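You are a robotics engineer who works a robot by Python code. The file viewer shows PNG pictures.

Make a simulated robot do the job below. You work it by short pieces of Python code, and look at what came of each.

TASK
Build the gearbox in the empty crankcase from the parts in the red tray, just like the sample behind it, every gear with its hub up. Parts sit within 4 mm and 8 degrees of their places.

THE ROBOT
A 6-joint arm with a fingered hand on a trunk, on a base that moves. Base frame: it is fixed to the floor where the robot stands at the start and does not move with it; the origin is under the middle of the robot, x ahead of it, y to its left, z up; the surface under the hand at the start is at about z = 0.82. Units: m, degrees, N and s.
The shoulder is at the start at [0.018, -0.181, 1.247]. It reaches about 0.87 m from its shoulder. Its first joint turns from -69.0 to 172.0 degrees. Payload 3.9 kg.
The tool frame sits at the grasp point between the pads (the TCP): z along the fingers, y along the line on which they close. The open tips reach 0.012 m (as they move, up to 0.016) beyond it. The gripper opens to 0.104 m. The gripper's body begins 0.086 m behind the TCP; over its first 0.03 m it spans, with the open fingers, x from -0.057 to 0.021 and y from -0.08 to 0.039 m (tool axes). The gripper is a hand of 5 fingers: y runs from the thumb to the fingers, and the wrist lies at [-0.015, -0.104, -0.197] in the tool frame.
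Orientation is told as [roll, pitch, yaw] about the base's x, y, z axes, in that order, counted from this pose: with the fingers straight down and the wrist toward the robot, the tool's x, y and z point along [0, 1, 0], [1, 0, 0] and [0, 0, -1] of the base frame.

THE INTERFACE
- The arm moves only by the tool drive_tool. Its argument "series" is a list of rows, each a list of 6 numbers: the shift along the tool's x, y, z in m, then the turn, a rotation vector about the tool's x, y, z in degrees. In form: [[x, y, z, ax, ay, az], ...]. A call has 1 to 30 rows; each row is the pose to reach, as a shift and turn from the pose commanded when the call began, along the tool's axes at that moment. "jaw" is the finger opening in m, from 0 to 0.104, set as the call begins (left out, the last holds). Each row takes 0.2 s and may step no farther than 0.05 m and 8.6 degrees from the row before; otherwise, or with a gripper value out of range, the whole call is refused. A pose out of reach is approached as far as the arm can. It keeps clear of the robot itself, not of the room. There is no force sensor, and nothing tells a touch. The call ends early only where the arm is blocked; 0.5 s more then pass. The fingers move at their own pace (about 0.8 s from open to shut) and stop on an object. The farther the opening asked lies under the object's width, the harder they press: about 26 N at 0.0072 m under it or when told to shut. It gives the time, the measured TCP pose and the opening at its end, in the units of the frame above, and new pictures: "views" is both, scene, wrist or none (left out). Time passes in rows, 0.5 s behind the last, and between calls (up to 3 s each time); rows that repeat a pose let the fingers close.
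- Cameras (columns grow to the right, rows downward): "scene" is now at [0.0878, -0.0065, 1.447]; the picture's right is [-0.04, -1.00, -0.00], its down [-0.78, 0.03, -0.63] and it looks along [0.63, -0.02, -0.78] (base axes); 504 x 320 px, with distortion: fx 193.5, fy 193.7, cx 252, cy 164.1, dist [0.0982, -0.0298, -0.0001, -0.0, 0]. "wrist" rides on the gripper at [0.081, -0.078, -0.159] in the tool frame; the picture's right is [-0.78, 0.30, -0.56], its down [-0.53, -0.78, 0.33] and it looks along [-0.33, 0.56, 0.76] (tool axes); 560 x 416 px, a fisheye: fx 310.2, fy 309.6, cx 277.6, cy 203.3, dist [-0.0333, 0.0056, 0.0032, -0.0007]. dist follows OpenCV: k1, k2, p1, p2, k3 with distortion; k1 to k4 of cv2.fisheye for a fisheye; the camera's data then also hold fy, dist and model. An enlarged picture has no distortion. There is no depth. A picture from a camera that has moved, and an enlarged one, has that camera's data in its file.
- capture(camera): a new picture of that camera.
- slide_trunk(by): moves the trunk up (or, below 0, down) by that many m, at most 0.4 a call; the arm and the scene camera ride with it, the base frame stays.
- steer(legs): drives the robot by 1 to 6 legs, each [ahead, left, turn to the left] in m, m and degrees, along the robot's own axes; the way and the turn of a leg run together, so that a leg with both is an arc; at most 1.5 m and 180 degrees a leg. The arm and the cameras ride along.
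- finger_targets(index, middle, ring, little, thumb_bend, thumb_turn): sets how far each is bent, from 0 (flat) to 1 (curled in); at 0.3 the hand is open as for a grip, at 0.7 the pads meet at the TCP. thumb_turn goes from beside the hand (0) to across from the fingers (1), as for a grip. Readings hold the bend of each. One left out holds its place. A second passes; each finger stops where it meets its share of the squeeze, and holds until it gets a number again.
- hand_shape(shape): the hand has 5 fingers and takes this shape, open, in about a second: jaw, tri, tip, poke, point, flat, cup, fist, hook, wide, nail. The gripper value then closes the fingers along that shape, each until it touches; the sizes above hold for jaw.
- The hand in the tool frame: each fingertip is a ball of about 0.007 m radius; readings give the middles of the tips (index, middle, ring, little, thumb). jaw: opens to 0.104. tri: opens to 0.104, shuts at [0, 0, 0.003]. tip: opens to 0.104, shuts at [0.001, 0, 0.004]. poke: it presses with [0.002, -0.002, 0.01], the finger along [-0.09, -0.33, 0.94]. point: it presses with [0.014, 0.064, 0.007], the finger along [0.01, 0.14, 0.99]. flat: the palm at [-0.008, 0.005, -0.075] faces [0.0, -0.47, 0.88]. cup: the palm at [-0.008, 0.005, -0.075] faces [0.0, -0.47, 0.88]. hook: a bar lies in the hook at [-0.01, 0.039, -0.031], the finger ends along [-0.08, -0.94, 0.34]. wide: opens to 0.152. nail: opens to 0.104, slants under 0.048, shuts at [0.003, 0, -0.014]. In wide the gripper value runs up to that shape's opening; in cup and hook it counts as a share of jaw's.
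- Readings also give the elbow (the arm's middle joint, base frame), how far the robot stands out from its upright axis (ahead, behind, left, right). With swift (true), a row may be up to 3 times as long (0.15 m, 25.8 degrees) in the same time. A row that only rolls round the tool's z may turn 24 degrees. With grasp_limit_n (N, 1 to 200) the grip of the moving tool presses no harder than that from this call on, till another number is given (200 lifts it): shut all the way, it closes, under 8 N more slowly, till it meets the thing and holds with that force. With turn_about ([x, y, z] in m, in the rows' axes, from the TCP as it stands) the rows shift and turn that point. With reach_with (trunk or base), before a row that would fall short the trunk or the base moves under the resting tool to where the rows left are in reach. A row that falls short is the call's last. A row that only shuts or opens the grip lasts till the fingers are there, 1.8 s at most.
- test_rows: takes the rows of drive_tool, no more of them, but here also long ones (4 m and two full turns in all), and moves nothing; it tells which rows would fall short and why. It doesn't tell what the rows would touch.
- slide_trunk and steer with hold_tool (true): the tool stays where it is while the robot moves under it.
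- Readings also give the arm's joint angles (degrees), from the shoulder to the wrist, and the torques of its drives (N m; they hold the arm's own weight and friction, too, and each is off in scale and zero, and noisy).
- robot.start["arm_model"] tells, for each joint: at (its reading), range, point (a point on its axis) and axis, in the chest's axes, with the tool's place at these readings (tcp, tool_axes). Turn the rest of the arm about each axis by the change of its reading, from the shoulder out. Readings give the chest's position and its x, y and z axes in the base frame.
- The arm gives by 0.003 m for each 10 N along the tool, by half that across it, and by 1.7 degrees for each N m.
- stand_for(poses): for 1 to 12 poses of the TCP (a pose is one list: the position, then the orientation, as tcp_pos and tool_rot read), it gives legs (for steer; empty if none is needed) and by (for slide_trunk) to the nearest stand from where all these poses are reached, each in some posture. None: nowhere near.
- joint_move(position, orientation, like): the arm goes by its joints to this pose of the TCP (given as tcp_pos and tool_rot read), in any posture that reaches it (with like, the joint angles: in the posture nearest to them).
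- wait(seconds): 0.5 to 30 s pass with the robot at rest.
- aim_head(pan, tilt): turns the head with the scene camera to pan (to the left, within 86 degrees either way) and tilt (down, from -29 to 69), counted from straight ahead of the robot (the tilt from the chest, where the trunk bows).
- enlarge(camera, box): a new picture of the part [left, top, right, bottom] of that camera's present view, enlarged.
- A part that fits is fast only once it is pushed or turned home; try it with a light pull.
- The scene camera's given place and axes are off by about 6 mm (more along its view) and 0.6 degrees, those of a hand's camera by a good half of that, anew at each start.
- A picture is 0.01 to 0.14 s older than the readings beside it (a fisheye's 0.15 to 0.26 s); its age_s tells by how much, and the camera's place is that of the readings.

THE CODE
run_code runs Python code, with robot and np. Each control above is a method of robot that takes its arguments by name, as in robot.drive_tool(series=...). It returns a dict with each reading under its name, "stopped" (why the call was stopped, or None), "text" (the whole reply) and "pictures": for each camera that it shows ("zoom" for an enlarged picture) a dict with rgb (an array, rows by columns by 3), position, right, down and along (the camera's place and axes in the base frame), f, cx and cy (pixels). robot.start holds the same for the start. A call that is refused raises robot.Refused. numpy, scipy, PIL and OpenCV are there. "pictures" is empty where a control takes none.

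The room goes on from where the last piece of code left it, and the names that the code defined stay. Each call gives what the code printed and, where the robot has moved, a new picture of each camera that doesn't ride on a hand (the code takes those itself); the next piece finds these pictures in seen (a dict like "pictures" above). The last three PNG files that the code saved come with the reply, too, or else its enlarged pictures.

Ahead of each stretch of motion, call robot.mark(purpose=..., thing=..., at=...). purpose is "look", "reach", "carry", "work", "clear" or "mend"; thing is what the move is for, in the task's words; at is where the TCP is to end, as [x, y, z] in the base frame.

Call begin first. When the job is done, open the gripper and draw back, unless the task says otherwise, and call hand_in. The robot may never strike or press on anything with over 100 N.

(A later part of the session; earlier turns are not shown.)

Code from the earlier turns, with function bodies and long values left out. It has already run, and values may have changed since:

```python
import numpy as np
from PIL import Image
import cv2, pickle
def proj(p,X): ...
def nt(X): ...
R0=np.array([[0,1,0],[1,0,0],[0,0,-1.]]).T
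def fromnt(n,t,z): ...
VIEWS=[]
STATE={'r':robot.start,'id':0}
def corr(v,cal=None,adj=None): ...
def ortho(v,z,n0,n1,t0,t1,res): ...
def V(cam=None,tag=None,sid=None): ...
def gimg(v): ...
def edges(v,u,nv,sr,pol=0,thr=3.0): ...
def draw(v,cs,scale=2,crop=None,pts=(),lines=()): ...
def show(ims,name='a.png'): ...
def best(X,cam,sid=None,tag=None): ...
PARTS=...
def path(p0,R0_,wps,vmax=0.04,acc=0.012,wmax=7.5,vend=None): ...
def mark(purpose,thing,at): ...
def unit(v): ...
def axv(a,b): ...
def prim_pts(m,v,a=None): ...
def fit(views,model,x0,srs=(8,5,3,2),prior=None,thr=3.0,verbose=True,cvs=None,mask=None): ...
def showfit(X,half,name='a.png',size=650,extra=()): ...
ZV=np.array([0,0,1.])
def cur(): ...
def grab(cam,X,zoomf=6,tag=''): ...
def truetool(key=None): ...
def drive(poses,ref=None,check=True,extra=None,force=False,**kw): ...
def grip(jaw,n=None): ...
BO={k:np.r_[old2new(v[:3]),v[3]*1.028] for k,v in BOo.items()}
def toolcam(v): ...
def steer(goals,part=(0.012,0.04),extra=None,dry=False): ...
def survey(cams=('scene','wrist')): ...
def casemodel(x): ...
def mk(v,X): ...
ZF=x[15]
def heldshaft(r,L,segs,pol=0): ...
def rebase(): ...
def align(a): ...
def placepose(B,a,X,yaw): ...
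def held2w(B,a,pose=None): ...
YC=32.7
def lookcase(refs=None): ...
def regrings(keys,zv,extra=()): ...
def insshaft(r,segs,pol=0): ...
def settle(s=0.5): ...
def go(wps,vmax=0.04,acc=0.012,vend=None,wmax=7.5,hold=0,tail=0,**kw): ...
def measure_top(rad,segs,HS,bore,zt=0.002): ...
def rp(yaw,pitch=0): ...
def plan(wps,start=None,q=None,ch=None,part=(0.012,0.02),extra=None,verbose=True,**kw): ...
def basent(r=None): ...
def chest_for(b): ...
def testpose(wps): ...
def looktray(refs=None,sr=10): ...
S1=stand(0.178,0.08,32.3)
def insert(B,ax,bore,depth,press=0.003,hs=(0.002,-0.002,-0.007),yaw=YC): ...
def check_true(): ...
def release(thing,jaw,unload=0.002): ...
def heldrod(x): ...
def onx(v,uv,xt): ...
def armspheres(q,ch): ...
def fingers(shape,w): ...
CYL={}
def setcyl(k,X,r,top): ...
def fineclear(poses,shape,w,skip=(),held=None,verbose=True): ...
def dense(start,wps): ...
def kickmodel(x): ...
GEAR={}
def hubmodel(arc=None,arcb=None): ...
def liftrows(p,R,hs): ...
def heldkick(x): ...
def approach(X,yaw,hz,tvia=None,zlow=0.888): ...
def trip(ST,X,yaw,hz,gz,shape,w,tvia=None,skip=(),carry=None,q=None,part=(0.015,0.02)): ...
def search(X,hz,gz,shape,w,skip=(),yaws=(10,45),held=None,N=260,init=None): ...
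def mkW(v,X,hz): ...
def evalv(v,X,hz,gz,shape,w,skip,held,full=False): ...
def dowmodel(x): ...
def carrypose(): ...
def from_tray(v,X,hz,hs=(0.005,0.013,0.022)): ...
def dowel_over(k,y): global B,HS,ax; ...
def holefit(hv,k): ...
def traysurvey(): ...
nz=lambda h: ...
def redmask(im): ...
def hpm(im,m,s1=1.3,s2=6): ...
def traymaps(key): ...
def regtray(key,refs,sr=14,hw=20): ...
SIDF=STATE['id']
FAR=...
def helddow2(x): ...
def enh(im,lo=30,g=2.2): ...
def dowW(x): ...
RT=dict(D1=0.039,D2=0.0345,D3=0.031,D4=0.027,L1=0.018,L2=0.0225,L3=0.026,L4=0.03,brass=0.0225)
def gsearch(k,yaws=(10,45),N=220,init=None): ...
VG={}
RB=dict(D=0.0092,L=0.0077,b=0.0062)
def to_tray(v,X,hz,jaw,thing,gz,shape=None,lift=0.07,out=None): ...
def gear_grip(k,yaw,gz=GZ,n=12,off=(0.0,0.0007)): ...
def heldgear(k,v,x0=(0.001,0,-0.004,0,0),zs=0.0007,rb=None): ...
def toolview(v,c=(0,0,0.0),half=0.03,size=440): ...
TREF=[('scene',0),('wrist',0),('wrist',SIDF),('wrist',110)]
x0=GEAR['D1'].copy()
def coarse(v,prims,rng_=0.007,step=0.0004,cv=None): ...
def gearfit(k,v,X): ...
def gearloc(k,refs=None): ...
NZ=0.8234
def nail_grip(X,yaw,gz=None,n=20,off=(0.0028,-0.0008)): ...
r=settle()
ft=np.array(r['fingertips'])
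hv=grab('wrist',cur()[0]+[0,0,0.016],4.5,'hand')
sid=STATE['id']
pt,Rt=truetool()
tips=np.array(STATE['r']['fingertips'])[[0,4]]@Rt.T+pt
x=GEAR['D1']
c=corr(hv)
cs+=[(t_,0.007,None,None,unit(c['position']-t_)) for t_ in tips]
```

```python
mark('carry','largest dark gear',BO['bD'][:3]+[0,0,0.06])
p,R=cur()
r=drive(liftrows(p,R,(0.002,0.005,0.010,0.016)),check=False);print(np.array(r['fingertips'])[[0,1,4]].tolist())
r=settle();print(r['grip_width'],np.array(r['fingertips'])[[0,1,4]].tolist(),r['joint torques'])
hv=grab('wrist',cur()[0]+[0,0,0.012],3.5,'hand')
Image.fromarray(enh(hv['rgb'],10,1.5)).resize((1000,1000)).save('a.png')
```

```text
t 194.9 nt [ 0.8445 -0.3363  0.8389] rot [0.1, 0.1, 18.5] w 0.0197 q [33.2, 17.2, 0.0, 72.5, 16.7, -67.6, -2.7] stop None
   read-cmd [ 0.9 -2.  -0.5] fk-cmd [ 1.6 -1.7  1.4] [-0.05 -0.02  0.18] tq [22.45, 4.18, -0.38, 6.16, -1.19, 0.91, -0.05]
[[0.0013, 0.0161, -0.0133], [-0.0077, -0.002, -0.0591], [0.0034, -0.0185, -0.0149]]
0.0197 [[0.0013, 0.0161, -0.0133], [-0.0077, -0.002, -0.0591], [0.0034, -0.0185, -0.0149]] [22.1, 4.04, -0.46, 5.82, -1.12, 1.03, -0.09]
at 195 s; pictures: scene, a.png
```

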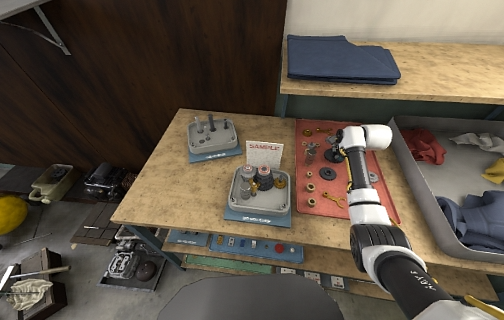

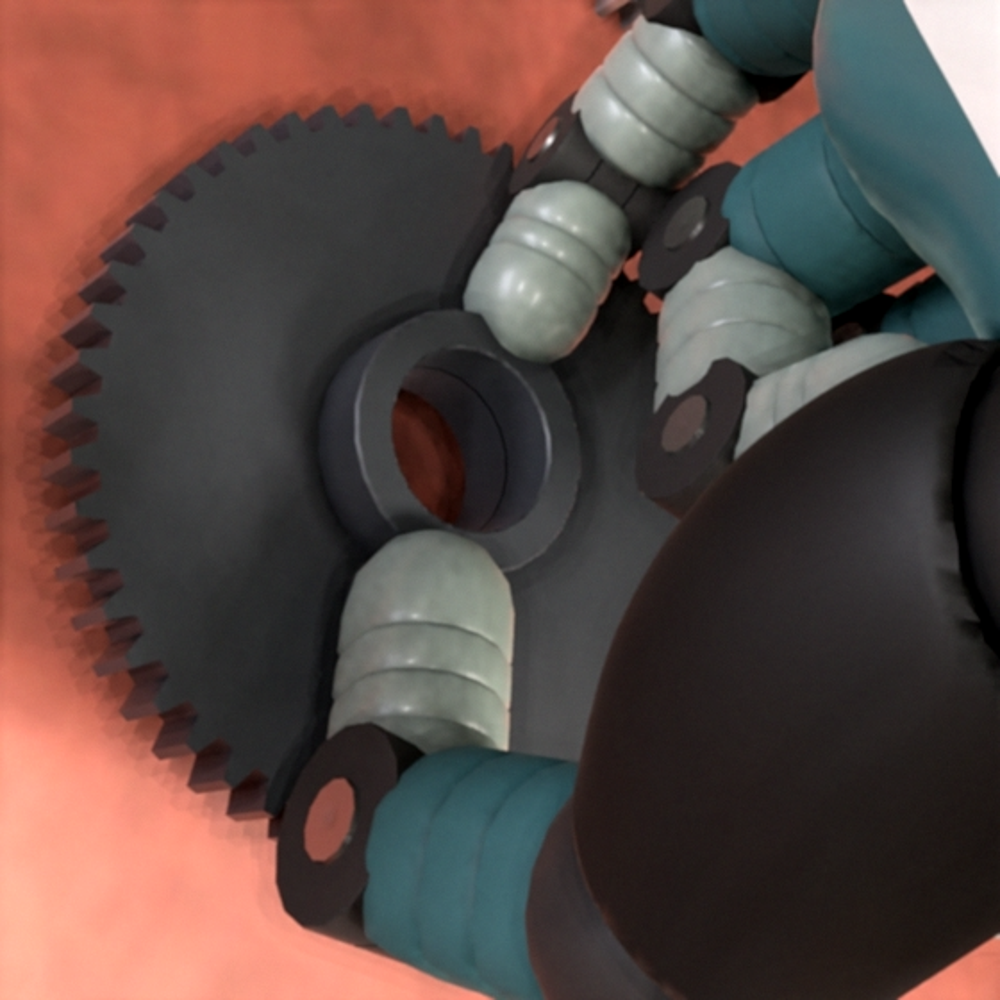

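```python
NZT={'D1':50,'D2':44,'D3':39,'D4':34,'L1':22,'L2':28,'L3':33,'L4':38,'brass':28}
def planemap(v,c,ax,half,res=0.0001,cv=None):
    cv=cv or corr(v);Ra=align(ax).T;g_=np.arange(-half,half+1e-9,res);xx,yy=np.meshgrid(g_,g_)
    P_=np.array(c)+(-yy[...,None])*Ra[:,0]+(-xx[...,None])*Ra[:,1]
    u=proj(cv,P_.reshape(-1,3)).reshape(len(g_),len(g_),2).astype(np.float32)
    return cv2.remap(v['rgb'],u[...,0],u[...,1],cv2.INTER_CUBIC)
def heldgear(k,v,x0=(-0.001,0.003,0.015,0,0),zs=0.0005,verbose=True):
    rb=RB[k[0]]
    def model(x):
        c=x[:3];ax=axv(x[3],x[4])
        return [('c',c,0.0134,ax,[(-95,-50),(105,165)],0),('c',c,rb,ax,[(-180,175)],0),('c',c-ax*0.0078,0.0134,ax,[(-95,-10)],0),('c',c-ax*0.0078,rb,ax,[(120,240)],0)]
    x0=np.array(x0,float);tc=toolcam(v);x0[:3]+=coarse(v,model(x0)[:2],0.005,cv=tc)
    return fit([v],model,x0,srs=(6,4,3,2),thr=1.2,cvs=[tc],prior=lambda x:[(x[2]-x0[2])/zs],verbose=verbose)
h=heldgear('D1',hv);print(h*1000);ax=axv(*h[3:5])
showfit(h[:3],0.045,'a.png',1000,extra=[('c',h[:3]-ax*0.0078,RT['D1'],ax,None,0),('c',h[:3]-ax*0.0158,RT['D1'],ax,None,0)])
Image.fromarray(enh(planemap(v=VIEWS[349],c=[0.8951+0,-0.165,0.8326],ax=ZV,half=0.045),10,1.6)).save('b.png')
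```

```text
fit [(0, 0, 22, 0.03, 0.95), (1, 0, 72, 0.02, 0.78), (2, 0, 17, 1.63, 0.12), (3, 0, 23, -0.05, 0.91)] sd [0.09 0.09 0.17 2.8  3.05]
[-0.6302  4.7902 14.7061 10.7379 26.5147]
at 195 s; pictures: a.png, b.png
```

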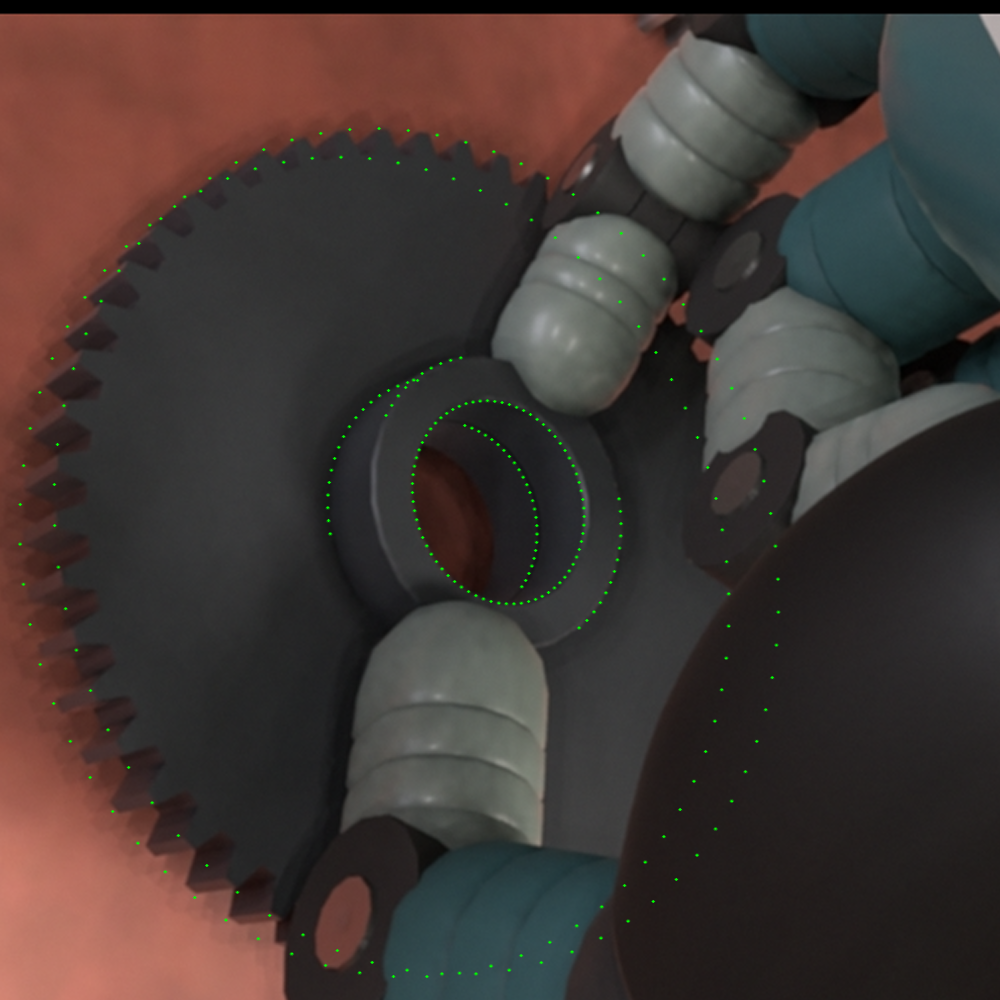

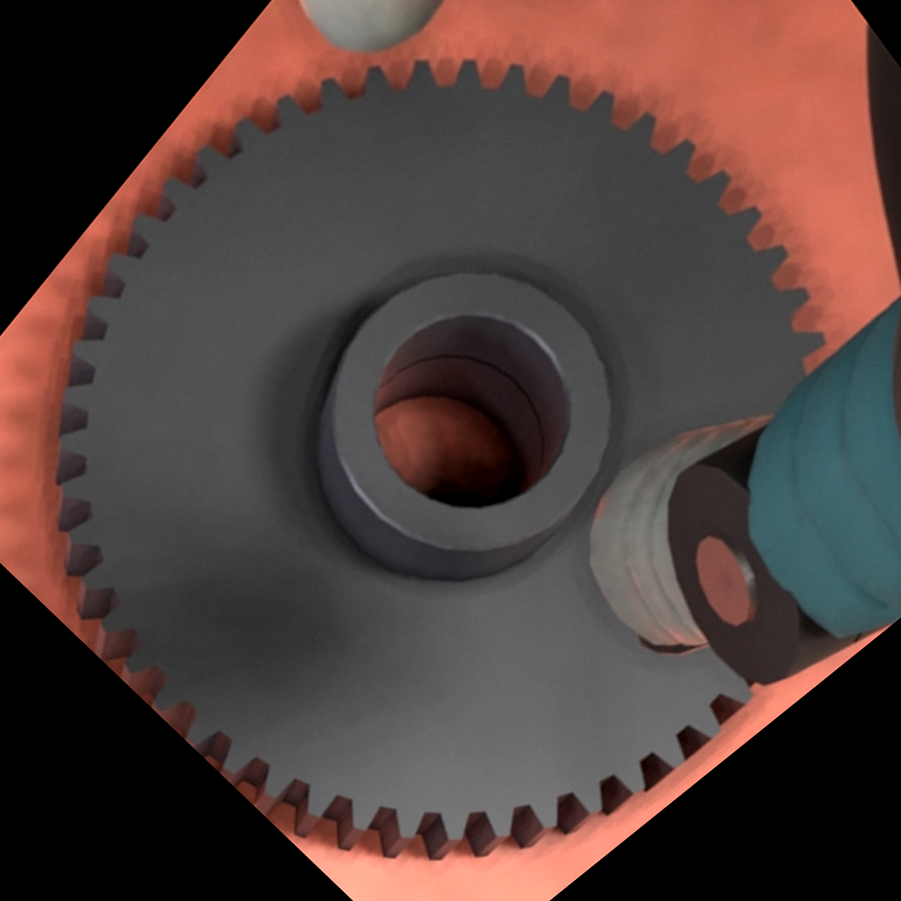

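```python
def polar(v,c,ax,r0,r1,cv=None,na=1440,nr=60):
    cv=cv or corr(v);Ra=align(ax).T;a=np.arange(na)*2*np.pi/na;rr=np.linspace(r0,r1,nr)
    P_=np.array(c)+rr[:,None,None]*(np.cos(a)[None,:,None]*Ra[:,0]+np.sin(a)[None,:,None]*Ra[:,1])
    u=proj(cv,P_.reshape(-1,3)).reshape(nr,na,2).astype(np.float32)
    return cv2.remap(v['rgb'],u[...,0],u[...,1],cv2.INTER_CUBIC)
v=VIEWS[349];xg=gearfit('D1',v,fromnt(*PARTS['D1'],0.8403));c=xg[:3]-[0,0,0.0078]
pm=polar(v,c,ZV,0.033,0.041,nr=81)
Image.fromarray(enh(np.vstack([pm[::-1,:]]),10,1.8)).resize((1440,243)).save('b.png')
row=pm[40].astype(float);sig=row[:,0]-row[:,2];ok=pm[40].sum(1)>0
a=np.arange(1440)*2*np.pi/1440
print([(N,round(abs((np.where(ok,sig-sig[ok].mean(),0)*np.exp(-1j*N*a)).sum())/ok.sum(),2)) for N in range(46,56)])
```

```text
fit [(0, 0, 26, 0.23, 0.81), (1, 0, 23, 0.09, 1.0), (2, 0, 72, -0.08, 0.79)] sd [0.02 0.02 0.02 0.01 0.01]
D1 [ 0.8466 -0.3343  0.8403] [0.0134 0.0092]
[(46, np.float64(0.85)), (47, np.float64(0.74)), (48, np.float64(0.39)), (49, np.float64(2.3)), (50, np.float64(2.23)), (51, np.float64(6.02)), (52, np.float64(2.27)), (53, np.float64(2.41)), (54, np.float64(0.45)), (55, np.float64(0.82))]
at 195 s; pictures: a.png, b.png
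```

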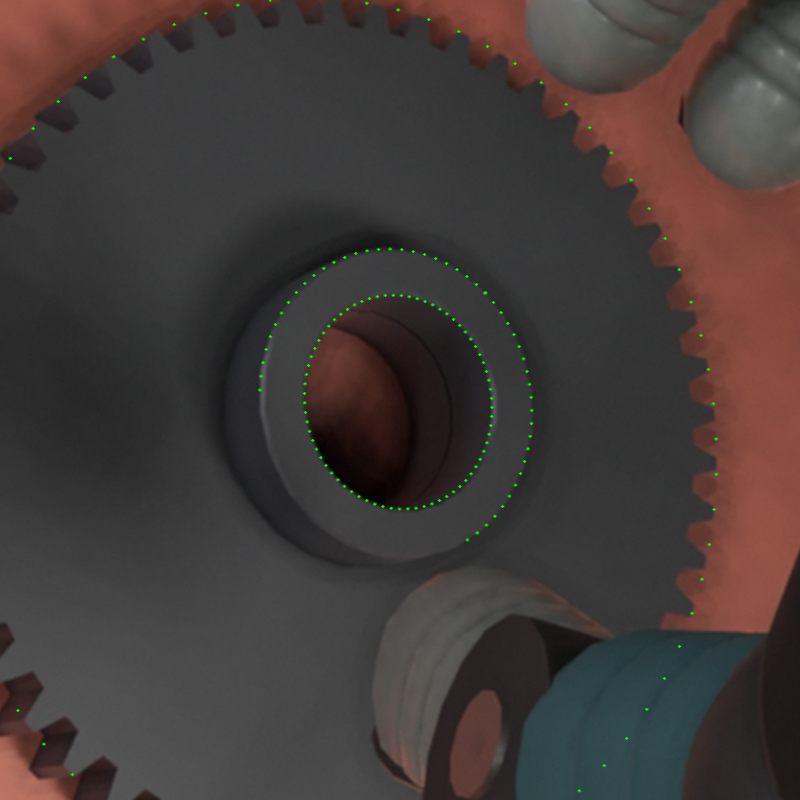

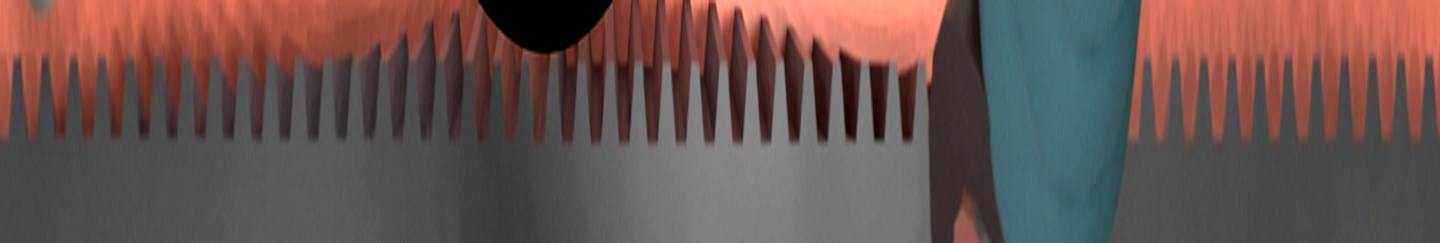

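```python
_prim0=prim_pts if '_prim0' not in globals() else _prim0
TD=0.0027
def prim_pts(m,v,a=None):
    if m[0]!='t': return _prim0(m,v,a)
    _,c,ax,N,rt,ph,arcs,pol=m;P_=2*np.pi/N
    if a is None:
        a0=np.arctan2(v['position'][1]-c[1],v['position'][0]-c[0]);a=[]
        for i in range(N):
            d=np.degrees(ph+i*P_-a0)
            if any((d-l)%360<=h_-l for l,h_ in arcs): a+=[(i,-1,0.35),(i,-1,0.65),(i,1,0.35),(i,1,0.65),(i,0,1),(i,2,0)]
        a=np.array(a,float)
    Ra=align(ax).T
    def pt(th,r_): return np.array(c)+r_[:,None]*(np.cos(th)[:,None]*Ra[:,0]+np.sin(th)[:,None]*Ra[:,1])
    i,sd,s=a.T;fl=np.abs(sd)==1;hw=lambda s:(0.36-0.25*s)*P_
    th=ph+i*P_+np.where(fl,sd*hw(s),np.where(sd==2,P_/2,0));r_=rt-TD*(1-s)
    X=pt(th,r_);X2=pt(np.where(fl,ph+i*P_+sd*hw(s+0.05),th+0.003),np.where(fl,r_+TD*0.05,r_))
    return a,X,X2,pt(np.where(sd==2,th,ph+i*P_),r_-0.001)
def toothphase(v,c,ax,N,rt,arcs,cv=None):
    cv=cv or corr(v);pm=polar(v,c,ax,rt-0.0045,rt-0.0007,cv,nr=20).astype(float);a=np.arange(1440)*2*np.pi/1440
    a0=np.arctan2(cv['position'][1]-c[1],cv['position'][0]-c[0]);ok=np.zeros(1440,bool)
    for l,h_ in arcs: ok|=(np.degrees(a-a0)-l)%360<=h_-l
    face=pm[:5].mean(0);d=np.linalg.norm(pm[12:].mean(0)-face,axis=1);ok&=pm[-1].sum(1)>0
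    d=np.minimum(d,np.percentile(d[ok],80));d=np.where(ok,d-d[ok].mean(),0)
    z=lambda N:-(d*np.exp(1j*N*a)).sum()/ok.sum()
    if N is None: return sorted([(round(abs(z(n_)),2),n_) for n_ in range(18,56)])[::-1][:4]
    return np.angle(z(N))/N
NZT['D1']=51
HARC=[(-150,-5)]
def heldgear(k,v,x0=(-0.001,0.004,0.015,0,0),zs=0.0005,verbose=True,arcs=None):
    rb=RB[k[0]];arcs=arcs or HARC
    def m1(x):
        c=x[:3];ax=axv(x[3],x[4])
        return [('c',c,0.0134,ax,[(-95,-50),(105,165)],0),('c',c,rb,ax,[(-180,175)],0),('c',c-ax*0.0078,rb,ax,[(120,240)],0)]
    x0=np.array(x0,float);tc=toolcam(v);x0[:3]+=coarse(v,m1(x0)[:2],0.005,cv=tc)
    pr=lambda x:[(x[2]-x0[2])/zs]
    x=fit([v],m1,x0,srs=(6,4,3,2),thr=1.2,cvs=[tc],prior=pr,verbose=False);ax=axv(*x[3:5])
    ph=toothphase(v,x[:3]-ax*0.0078,ax,NZT[k],RT[k],arcs,tc)
    m2=lambda x:m1(x)+[('t',x[:3]-axv(*x[3:5])*0.0078,axv(*x[3:5]),NZT[k],RT[k],x[5],arcs,0)]
    x=fit([v],m2,[*x,ph],srs=(4,3,2,2),thr=1.2,cvs=[tc],prior=pr,verbose=verbose)
    if verbose: print('   in hand (y,x,up)',(x[:3]*1000).round(2),'tilt',np.degrees(x[3:5]).round(2),'phase',np.degrees(x[5]).round(2))
    return x
h=heldgear('D1',hv);showfit(h[:3],0.045,'a.png',1000)
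h=heldgear('D1',hv,zs=0.01)
```

```text
fit [(0, 0, 22, -0.19, 0.95), (1, 0, 72, -0.08, 0.75), (2, 0, 24, 0.1, 0.92), (3, 0, 99, 0.07, 0.89)] sd [0.05 0.04 0.09 1.31 1.57 0.76]
   in hand (y,x,up) [-0.42  4.59 14.32] tilt [0.4  1.51] phase -2.22
   fit [(0, 0, 22, -0.19, 0.95), (1, 0, 72, -0.1, 0.76), (2, 0, 24, 0.11, 0.92), (3, 0, 99, 0.0, 0.91)] sd [0.05 0.04 0.09 1.35 1.56 0.74]
   in hand (y,x,up) [-0.34  4.53 14.17] tilt [0.34 1.54] phase -2.2
at 195 s; pictures: a.png
```

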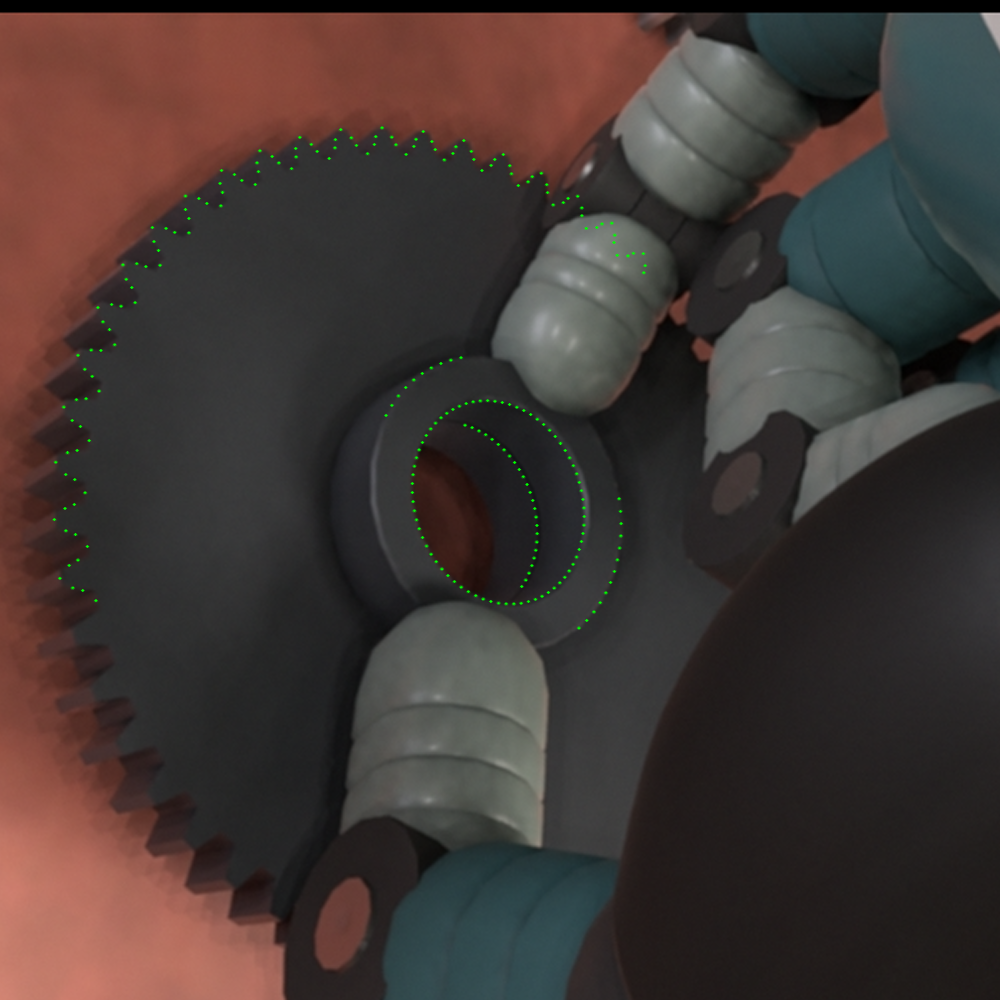

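```python
HARC=[(-132,38)]
_fing0=fingers if '_fing0' not in globals() else _fing0
def fingers(shape,w):
    if shape!='nail': return _fing0(shape,w)
    yt=w/2+0.007;S=[];N=[]
    def chain(nm,pts):
        for a,b in zip(pts[:-1],pts[1:]):
            for s_ in(0,0.5): S.append(np.array(a)*(1-s_)+np.array(b)*s_);N.append(nm)
        S.append(np.array(pts[-1]));N.append(nm)
    chain('thumb',[(0.002,-yt-0.001,-0.015,0.008),(0.001,-yt-0.021,-0.019,0.0105),(0,-0.6*yt-0.026,-0.046,0.011),(0,-0.03,-0.068,0.02)])
    chain('index',[(0.003,yt,-0.014,0.007),(0.003,yt+0.017,-0.018,0.008),(0.005,0.8*yt+0.034,-0.034,0.009),(0.006,0.04,-0.065,0.01)])
    for nm,x,dz in(('middle',-0.0085,0),('ring',-0.025,-0.006),('little',-0.039,-0.012)):
        chain(nm,[(x,-0.004,-0.047+dz,0.007),(x,0.005,-0.031+dz,0.008),(x,0.022,-0.032+dz,0.009),(x,0.035,-0.065+dz,0.01)])
    return np.array(S),N
def from_tray(v,X,hz,hs=(),held=None,w=0.027,shape='nail',skip=(),dry=False):
    p,R=cur();L_=liftrows(p,R,hs);W=[(np.r_[p[:2],hz],R,0.02)]*(hz>p[2]+0.004+(hs[-1] if hs else 0))+mkW(v,X,hz)[:-1][::-1]+[carrypose()]
    st=L_[-1] if L_ else cur()
    fc=fineclear(dense(st,W),shape,w,skip=skip,held=held)
    if dry: return
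    assert min([a[0] for a in fc.values()]+[1])>0.004
    r=drive(L_+path(*st,W,acc=0.01));assert not r['stopped'];return r
SH={'cD':(0.00885,0.0765),'cL':(0.0075,0.0765),'cK':(0.006,0.044),'cR':(0.004,0.0645)};SB={'cD':'bD','cL':'bL','cK':'bK','cR':'bR'};TOP={}
def shafttop(k,lo=0.004,hi=0.03,name='a.png',zf=6):
    rad,H=SH[k];b=BO[SB[k]][:3];T0=TOP.get(k,b+[0,0,H]);v=grab('wrist',T0-[0,0,0.012],zf,'top')
    def model(x):
        c=np.r_[x[:2],ZF+H];ax=unit(c-b)
        return [('s',c-ax*lo,c-ax*hi,rad,(-1,1),0),('c',c-ax*0.0005,rad-0.0004,ax,[(115,245)],0)]
    x=T0[:2]+coarse(v,model(T0[:2]),0.004)[:2]
    x=fit([v],model,x,srs=(5,3,2),thr=1.0);T=np.r_[x,ZF+H];print('   top',k,'-bore',((T-b)*1000).round(2),'change',((T-T0)*1000).round(2))
    showfit(T-[0,0,0.012],0.028,name,600);TOP[k]=T;return T
for k in('D1','D1h'): CYL.pop(k,None)
r=from_tray(VG['D1'],GEAR['D1'][:3],0.862,held=[[0.0045,0,0.003,0.039]])
print(r['grip_width']);assert r['grip_width']>0.016
r=steer([S1],part=(0.01,0.04));r=settle();print(r['grip_width'])
lookcase();T=shafttop('cD')
hv=grab('wrist',held2w(h[:3],ZV)[0]-[0,0,0.004],3.5,'hand');h=heldgear('D1',hv,x0=h[:5]);showfit(h[:3],0.045,'b.png',800)
```

```text
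Traceback (most recent call last):
  File "code130", line 32, in <module>
    r=from_tray(VG['D1'],GEAR['D1'][:3],0.862,held=[[0.0045,0,0.003,0.039]])
  File "code130", line 16, in from_tray
    p,R=cur();L_=liftrows(p,R,hs);W=[(np.r_[p[:2],hz],R,0.02)]*(hz>p[2]+0.004+(hs[-1] if hs else 0))+mkW(v,X,hz)[:-1][::-1]+[carrypose()]
                                    ~~~~~~~~~~~~~~~~~~~~~~~~~~^^~~~~~~~~~~~~~~~~~~~~~~~~~~~~~~~~~~~~
TypeError: can't multiply sequence by non-int of type 'numpy.bool'
at 195 s; pictures: none, as the robot has not moved
```

```python
def from_tray(v,X,hz,hs=(),held=None,w=0.027,shape='nail',skip=(),dry=False):
    p,R=cur();L_=liftrows(p,R,hs);W=[(np.r_[p[:2],hz],R,0.02)]*int(hz>p[2]+0.004+(hs[-1] if hs else 0))+mkW(v,X,hz)[:-1][::-1]+[carrypose()]
    st=L_[-1] if L_ else cur()
    fc=fineclear(dense(st,W),shape,w,skip=skip,held=held)
    if dry: return
    assert min([a[0] for a in fc.values()]+[1])>0.004
    r=drive(L_+path(*st,W,acc=0.01));assert not r['stopped'];return r
r=from_tray(VG['D1'],GEAR['D1'][:3],0.862,held=[[0.0045,0,0.003,0.039]])
print(r['grip_width']);assert r['grip_width']>0.016
r=steer([S1],part=(0.01,0.04));r=settle();print(r['grip_width'])
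lookcase();T=shafttop('cD')
hv=grab('wrist',held2w(h[:3],ZV)[0]-[0,0,0.004],3.5,'hand');h=heldgear('D1',hv,x0=h[:5]);showfit(h[:3],0.045,'b.png',800)
```

```text
fine {'drum': (0.0114, 'held', 29)}
rows 11 err 0.0 clear (0.044, 'wr', 'shelf', 1) lim 6.4 step 10.3 cond 0.069 qend [  26.   -6.    0.  132.   -5. -109.   -5.]
t 198.7 nt [ 0.6787 -0.2065  1.0419] rot [-0.2, -9.6, 23.2] w 0.0196 q [26.6, -5.6, 0.0, 131.3, -4.1, -109.4, -5.0] stop None
   read-cmd [ 1.4 -3.1 -0.1] fk-cmd [ 3.  -0.9  2.6] [-0.36  0.23  0.32] tq [16.13, -0.95, -0.32, 3.34, -0.56, 1.31, -0.07]
0.0196
legs [[0.04, 0.156, 11.087]] clear (0.039, 'hand', 'shelf') part (0.028, 'card') nmax 0.184 tcp end [0.6897 0.0552 1.0456]
t 200.8 nt [0.6901 0.0536 1.0425] rot [-0.1, -9.9, 34.3] w 0.0193 q [26.3, -5.6, 0.0, 131.6, -4.1, -109.0, -4.9] stop None
   base 0.1768 0.0794 32.35148584598123 miss [-1.  -0.8  0.1] read-cmd [ 2.5 -0.9  0.5] fk-cmd [ 3.  -0.6  1.4] [ -0.     -10.      34.0629]
0.0193
('wrist', 136) ('scene', 0) 325 [ 2.4093 -0.9611]
('wrist', 136) ('wrist', 8) 300 [ 2.3734 -0.8656]
('wrist', 136) [1.93 1.49 1.46] [ 0.165 -0.057 -0.187] med 0.063
   rebase [ 2.02 -1.64 -0.35] [-0.03 -0.06  0.25]
   fit [(0, 0, 34, 0.16, 1.0), (1, 0, 27, -0.05, 1.0)] sd [0.06 0.04]
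   top cD -bore [ 0.32  0.01 76.5 ] change [0.32 0.01 0.  ]
   fit [(0, 0, 22, -0.3, 0.91), (1, 0, 65, 0.05, 0.91), (2, 0, 24, -0.0, 0.83), (3, 0, 125, 0.04, 0.95)] sd [0.04 0.03 0.07 1.31 1.36 0.65]
   in hand (y,x,up) [-0.26  3.97 13.9 ] tilt [0.63 3.43] phase 2.24
at 201 s; pictures: scene, a.png, b.png
```

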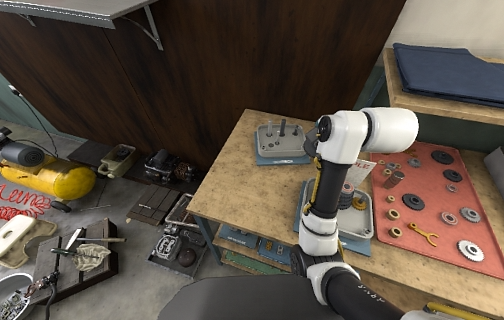

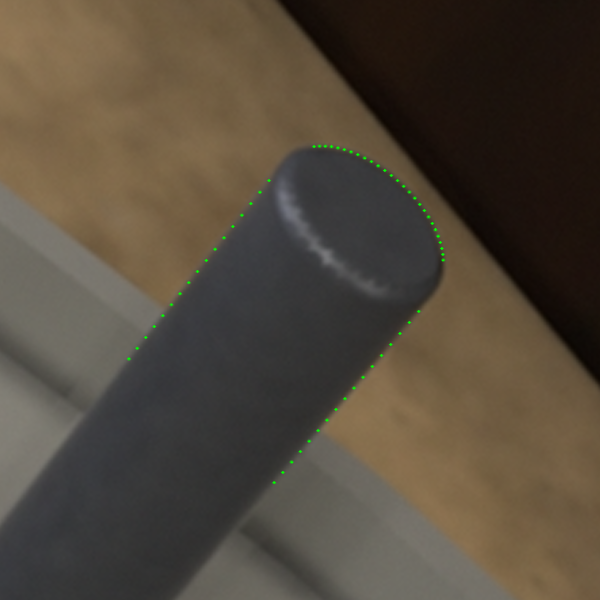

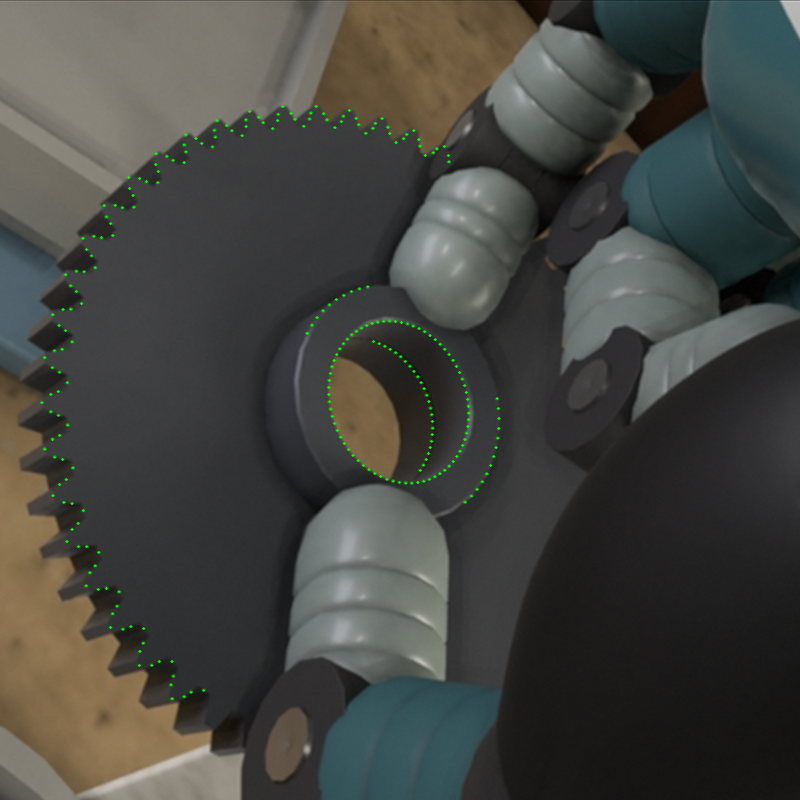

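```python
def gearpose(h,T,dz,yaw,th=0.016):
    ax=axv(*h[3:5]);return placepose(h[:3]-ax*th,ax,np.array(T)+[0,0,dz],yaw)
def gear_over(h,T,yaw,rt,dz=0.006,w=0.027,th=0.016,via=None,dry=False):
    p,R=gearpose(h,T,dz,yaw,th);c=cur()[0]
    W=(via or [(p+[0,0,0.03]+unit(np.r_[(c-p)[:2],0])*0.02,R,0.04)])+[(p,R)]
    fc=fineclear(dense(cur(),W),'nail',w,held=[[h[1],h[0],th-h[2]+0.001,rt]]);s=plan(W,part=(0.004,rt),acc=0.01,vend=0.006)
    if dry: return
    assert s['part'][0]>0.008 and min([a[0] for a in fc.values()]+[1])>0.002
    r=go(W,acc=0.01,vend=0.006);assert not r['stopped'];return settle()
def gearcheck(k,h,T,zf=3.5,th=0.016,name='b.png'):
    lookcase();hv=grab('wrist',held2w(h[:3],ZV)[0]-[0,0,0.004],zf,'hand');h=heldgear(k,hv,x0=h[:5])
    ax=axv(*h[3:5]);Bw,aw=held2w(h[:3]-ax*th,ax);print('   bottom-top',((Bw-T)*1000).round(2),'tilt',np.degrees(aw[:2]).round(2))
    p_,R_=cur();Ru=R_@R0.T;Tt=Ru.T@(T-p_);zt=Ru.T@ZV
    showfit(h[:3],max(RT[k]+0.006,0.03),name,900,extra=[('c',Tt-zt*0.0005,RB[k[0]]-0.0007,zt,[(100,260)],0)]);return h
mark('carry','largest dark gear',TOP['cD'])
r=gear_over(h,TOP['cD'],YC,0.039);print(r['grip_width'])
h=gearcheck('D1',h,TOP['cD'])
```

```text
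fine {'cD': (0.005, 'held', 69), 'cL': (0.0082, 'held', 69)}
rows 12 err 0.0 clear (0.05, 'fore', 'stack', 4) part (0.028, 'card', 1) lim 7.5 step 10.5 cond 0.073 q [ 58.  -5.   0.  50.  -2. -68.   4.]
rows 12 err 0.0 clear (0.05, 'fore', 'stack', 4) lim 7.5 step 10.5 cond 0.073 qend [ 58.  -5.   0.  50.  -2. -68.   4.]
t 204.1 nt [0.9077 0.1862 0.9494] rot [3.3, -0.7, 32.8] w 0.0192 q [58.1, -5.6, 0.0, 50.5, -2.7, -69.1, 4.3] stop None
   read-cmd [ 1.2 -0.7 -1.3] fk-cmd [ 1.2  1.5 -0.3] [-0.25 -0.17  0.11] tq [27.48, -0.71, -0.3, 6.19, -1.19, 0.96, -0.08]
0.0192
('wrist', 138) ('scene', 0) 72 [1.0473 1.1381]
('wrist', 138) ('wrist', 8) 153 [0.9984 0.9682]
('wrist', 138) [-1.11  0.98 -0.3 ] [ 0.039  0.159 -0.165] med 0.046
   rebase [-0.81 -0.5  -0.36] [-0.14 -0.17  0.09]
   fit [(0, 0, 19, 1.25, 0.32), (1, 0, 70, -1.02, 0.24), (2, 0, 25, -0.25, 0.92), (3, 0, 114, 0.03, 0.8)] sd [0.05 0.04 0.1  1.8  1.64 0.78]
   in hand (y,x,up) [-0.37  4.38 14.44] tilt [0.6  5.59] phase 2.54
   bottom-top [-0.78 -0.75  6.2 ] tilt [-1.35  1.93]
at 205 s; pictures: scene, b.png
```

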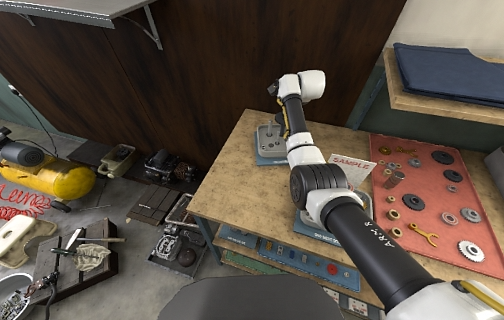

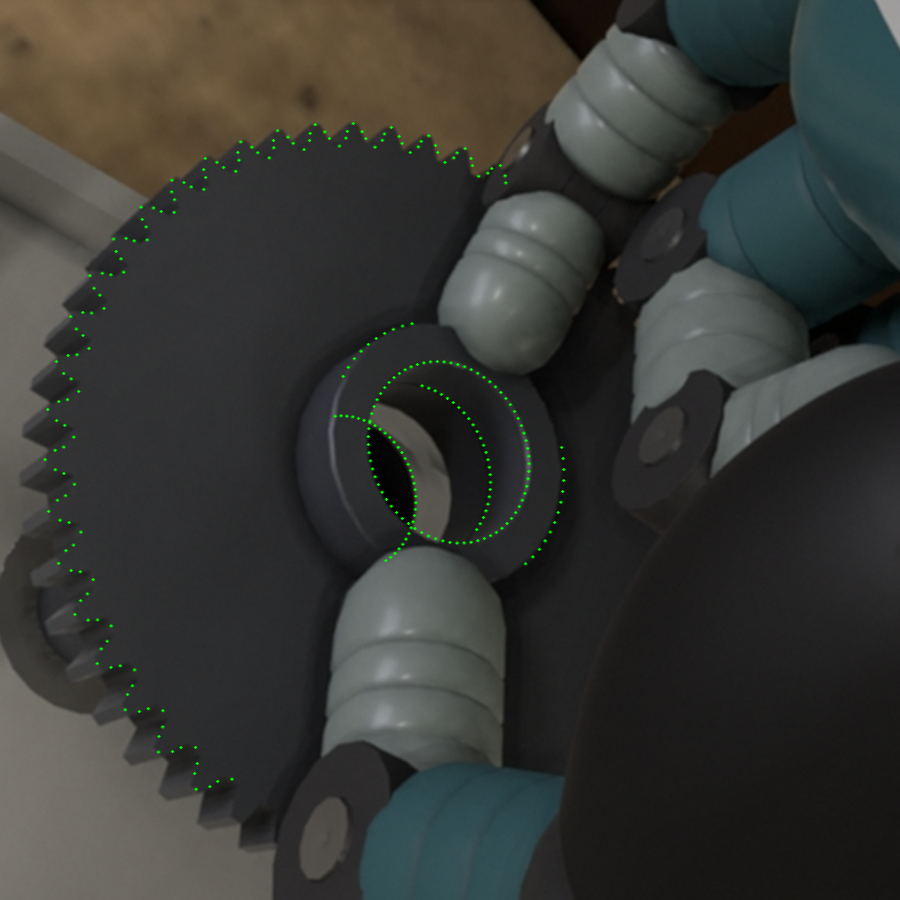

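```python
def shiftdown(h,T,dzs,th=0.016,R=None):
    R=cur()[1] if R is None else R;ax=axv(*h[3:5]);B=R@R0.T@(h[:3]-ax*th)
    return [(np.array(T)+[0,0,dz]-B,R) for dz in dzs]
r=drive(shiftdown(h,TOP['cD'],(0.003,0.0005,-0.0025,-0.006)));r=settle();print(r['grip_width'],r['joint torques'])
c0=cur();h=gearcheck('D1',h,TOP['cD'])
```

```text
rows 4 err 0.0 clear (0.08, 'elbow', 'stack', 3) lim 17.7 step 0.6 cond 0.079 qend [ 57.  -5.   0.  49.  -2. -67.   4.]
t 205.8 nt [0.909  0.1864 0.9383] rot [3.3, -0.7, 32.8] w 0.0192 q [57.8, -5.6, 0.0, 48.7, -2.8, -67.0, 4.4] stop None
   read-cmd [ 2.5 -0.6  0.2] fk-cmd [ 2.   2.2 -0.1] [-0.15 -0.03 -0.01] tq [28.08, -1.2, -0.52, 5.92, -1.16, 0.98, -0.07]
0.0192 [28.12, -0.72, -0.43, 5.99, -1.12, 1.01, -0.09]
('wrist', 140) ('scene', 0) 72 [-0.981  -0.3393]
('wrist', 140) ('wrist', 8) 149 [-0.9785 -0.3533]
('wrist', 140) [-0.42 -0.93  0.12] [ 0.005 -0.001 -0.009] med 0.045
   rebase [0.15 1.03 0.04] [-0.   -0.    0.01]
   fit [(0, 0, 21, 0.22, 0.95), (1, 0, 60, 0.08, 0.92), (2, 0, 24, -1.94, 0.0), (3, 0, 117, 0.04, 0.88)] sd [0.04 0.04 0.08 1.45 1.76 0.73]
   in hand (y,x,up) [-0.28  4.19 13.73] tilt [0.36 4.67] phase 2.75
   bottom-top [ 0.22  1.2  -6.68] tilt [-1.06  1.04]
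at 206 s; pictures: scene, b.png
```

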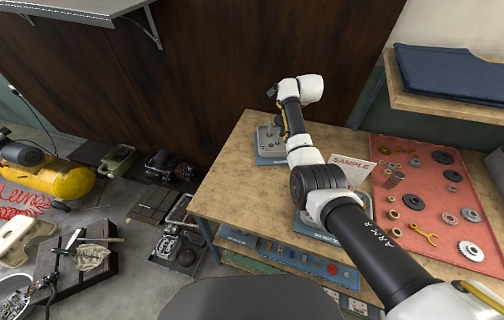

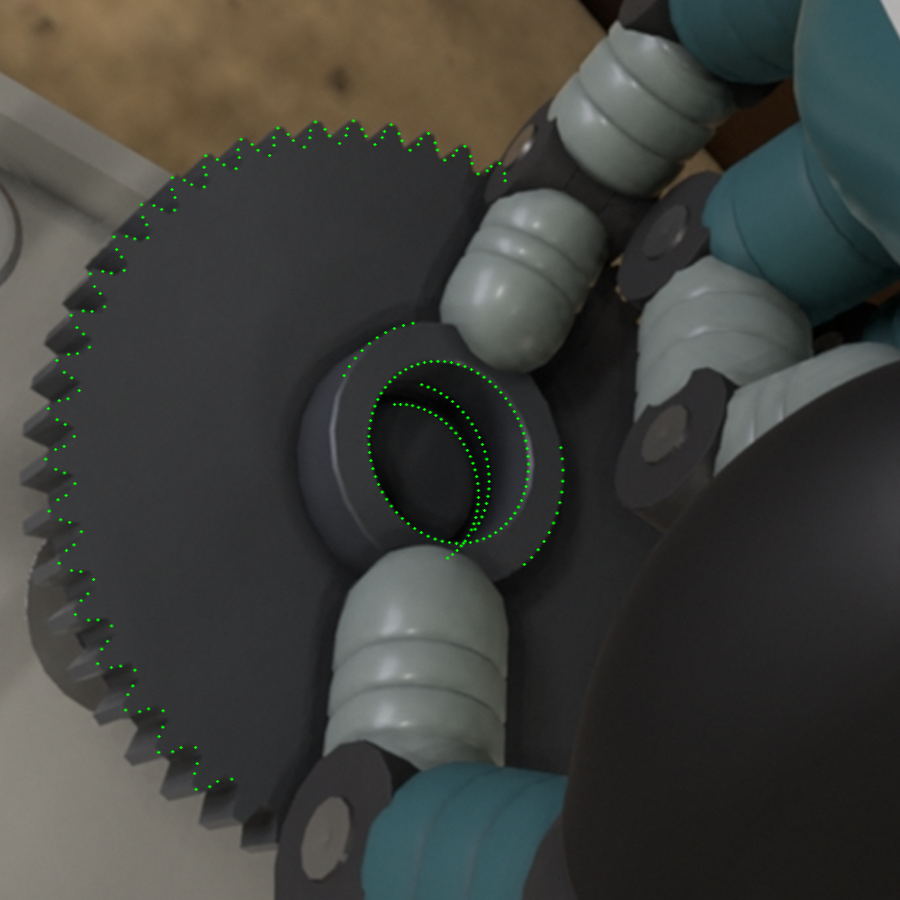

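```python
r=drive(shiftdown(h,TOP['cD']+[0,0.0005,0],(-0.012,-0.019,-0.024)));print(r['grip_width'])
assert r['joint torques'][0]>25
p,R=cur();mark('clear','largest dark gear',p+[0,0,0.04])
r=drive([(p,R)]*2,check=False,jaw=0.038);r=settle()
lookcase()
def seated(k,sh,ztop,name='a.png',zf=3.2,arcs=None,free=True):
    b=BO[SB[sh]][:3];X=b+[0,0,ztop];v=grab('wrist',X-[0,0,0.004],zf,'seat');arcs=arcs or [(-110,40)]
    m1=lambda x:[('c',x[:3],0.0134,ZV,[(-110,70)],0)]
    bs=None
    for dz in np.arange(-0.003,0.0101,0.0005):
        c=X+[0,0,dz-0.0078];cv=corr(v);pm=polar(v,c,ZV,RT[k]-0.0045,RT[k]-0.0007,cv,nr=20)
        ph=toothphase(v,c,ZV,NZT[k],RT[k],arcs);a,P1,P2,C_=prim_pts(('t',c,ZV,NZT[k],RT[k],ph,arcs,0),cv)
        u=proj(cv,P1);tg=proj(cv,P2)-u;nv=np.c_[tg[:,1],-tg[:,0]];nv/=np.linalg.norm(nv,axis=1)[:,None]
        e,ok,bb=edges(v,u,nv,1.5,0,0.8);sc=(np.sqrt(bb)*ok).mean()
        if bs is None or sc>bs[0]: bs=(sc,dz,ph)
    m2=lambda x:m1(x)+[('t',x[:3]-[0,0,0.0078],ZV,NZT[k],RT[k],x[3],arcs,0)]
    x=fit([v],m2,[*(X+[0,0,bs[1]]),bs[2]],srs=(3,2,2),thr=1.0,prior=lambda x:(x[:2]-b[:2])/0.0002)
    print('   seated',k,'xy',((x[:2]-b[:2])*1000).round(2),'hub top above floor',round((x[2]-ZF)*1000,2),'phase',np.degrees(x[3]).round(2));showfit(x[:3]-[0,0,0.004],max(RT[k]+0.01,0.035),name,900);SEAT[k]=x;return x
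SEAT={}
x=seated('D1','cD',0.0165)
```

```text
rows 3 err 0.0 clear (0.074, 'hand', 'case', 2) lim 17.7 step 1.1 cond 0.075 qend [ 57.  -5.   0.  47.  -2. -65.   4.]
t 207.3 nt [0.909  0.188  0.9212] rot [3.3, -0.7, 32.8] w 0.0191 q [57.1, -5.6, 0.0, 46.9, -2.8, -64.5, 4.5] stop None
   read-cmd [2.2 0.7 0.4] fk-cmd [1.5 2.6 0.5] [-0.07  0.02 -0.01] tq [28.18, -0.93, -0.42, 6.1, -1.16, 0.91, -0.04]
0.0191
t 209.0 nt [0.9093 0.1882 0.9213] rot [3.3, -0.7, 32.8] w 0.0375 q [57.3, -5.5, 0.0, 46.5, -2.7, -64.2, 4.5] stop None
   read-cmd [2.5 0.9 0.5] fk-cmd [2.5 2.3 0.9] [ 0.01 -0.07 -0.06] tq [25.59, -1.39, -0.63, 5.1, -1.08, 0.68, -0.11]
('wrist', 143) ('scene', 0) 70 [-0.7881 -0.2071]
('wrist', 143) ('wrist', 8) 141 [-0.7278 -0.1772]
('wrist', 143) [-0.28 -0.52 -0.21] [0.012 0.006 0.023] med 0.047
   rebase [-0.11  0.61  0.22] [ 0.02 -0.01 -0.01]
   fit [(0, 0, 36, -0.24, 0.86), (1, 0, 113, 0.05, 0.81)] sd [0.06 0.02 0.15 0.85]
   seated D1 xy [-0.14 -0.48] hub top above floor 15.88 phase 0.55
at 209 s; pictures: scene, a.png
```

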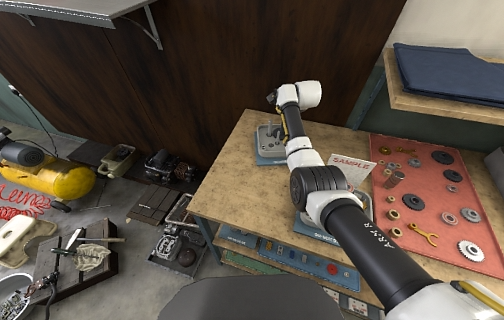

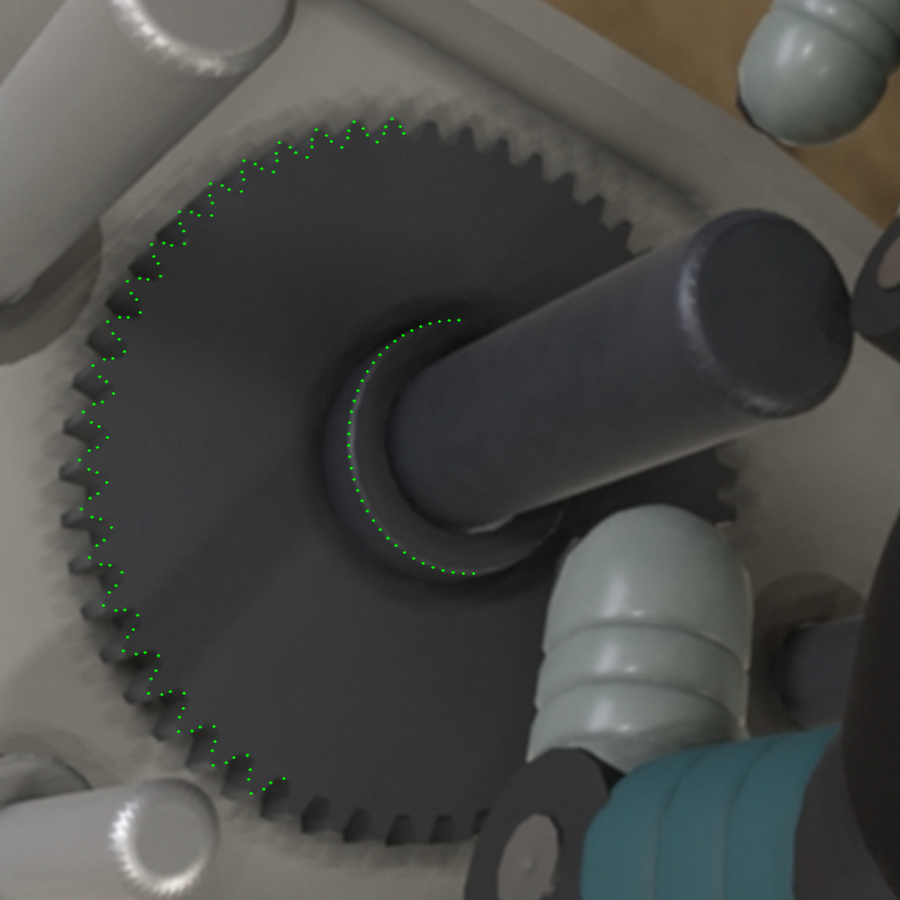

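```python
setcyl('pD1',BO['bD'],0.039,ZF+0.008)
X=fromnt(*PARTS['L1'],0.833);print(PARTS['L1'],nt(GEAR['L1'][:3]),FAR.keys())
vs=[best(X,'wrist',sid=s_) for s_ in(60,89,110)]
print([v['vid'] for v in vs])
ims=[]
for v in vs:
    im=ortho(v,0.833,0.83,0.97,-0.32,-0.18,0.00025)
    ims.append(im[0] if isinstance(im,tuple) else im)
show(ims)
```

```text
[ 0.9022 -0.2488] [ 0.9095 -0.2507  0.8287] dict_keys(['fork2', 'brass', 'L2', 'L1', 'D4'])
[242, 299, 347]
at 209 s; pictures: a.png
```

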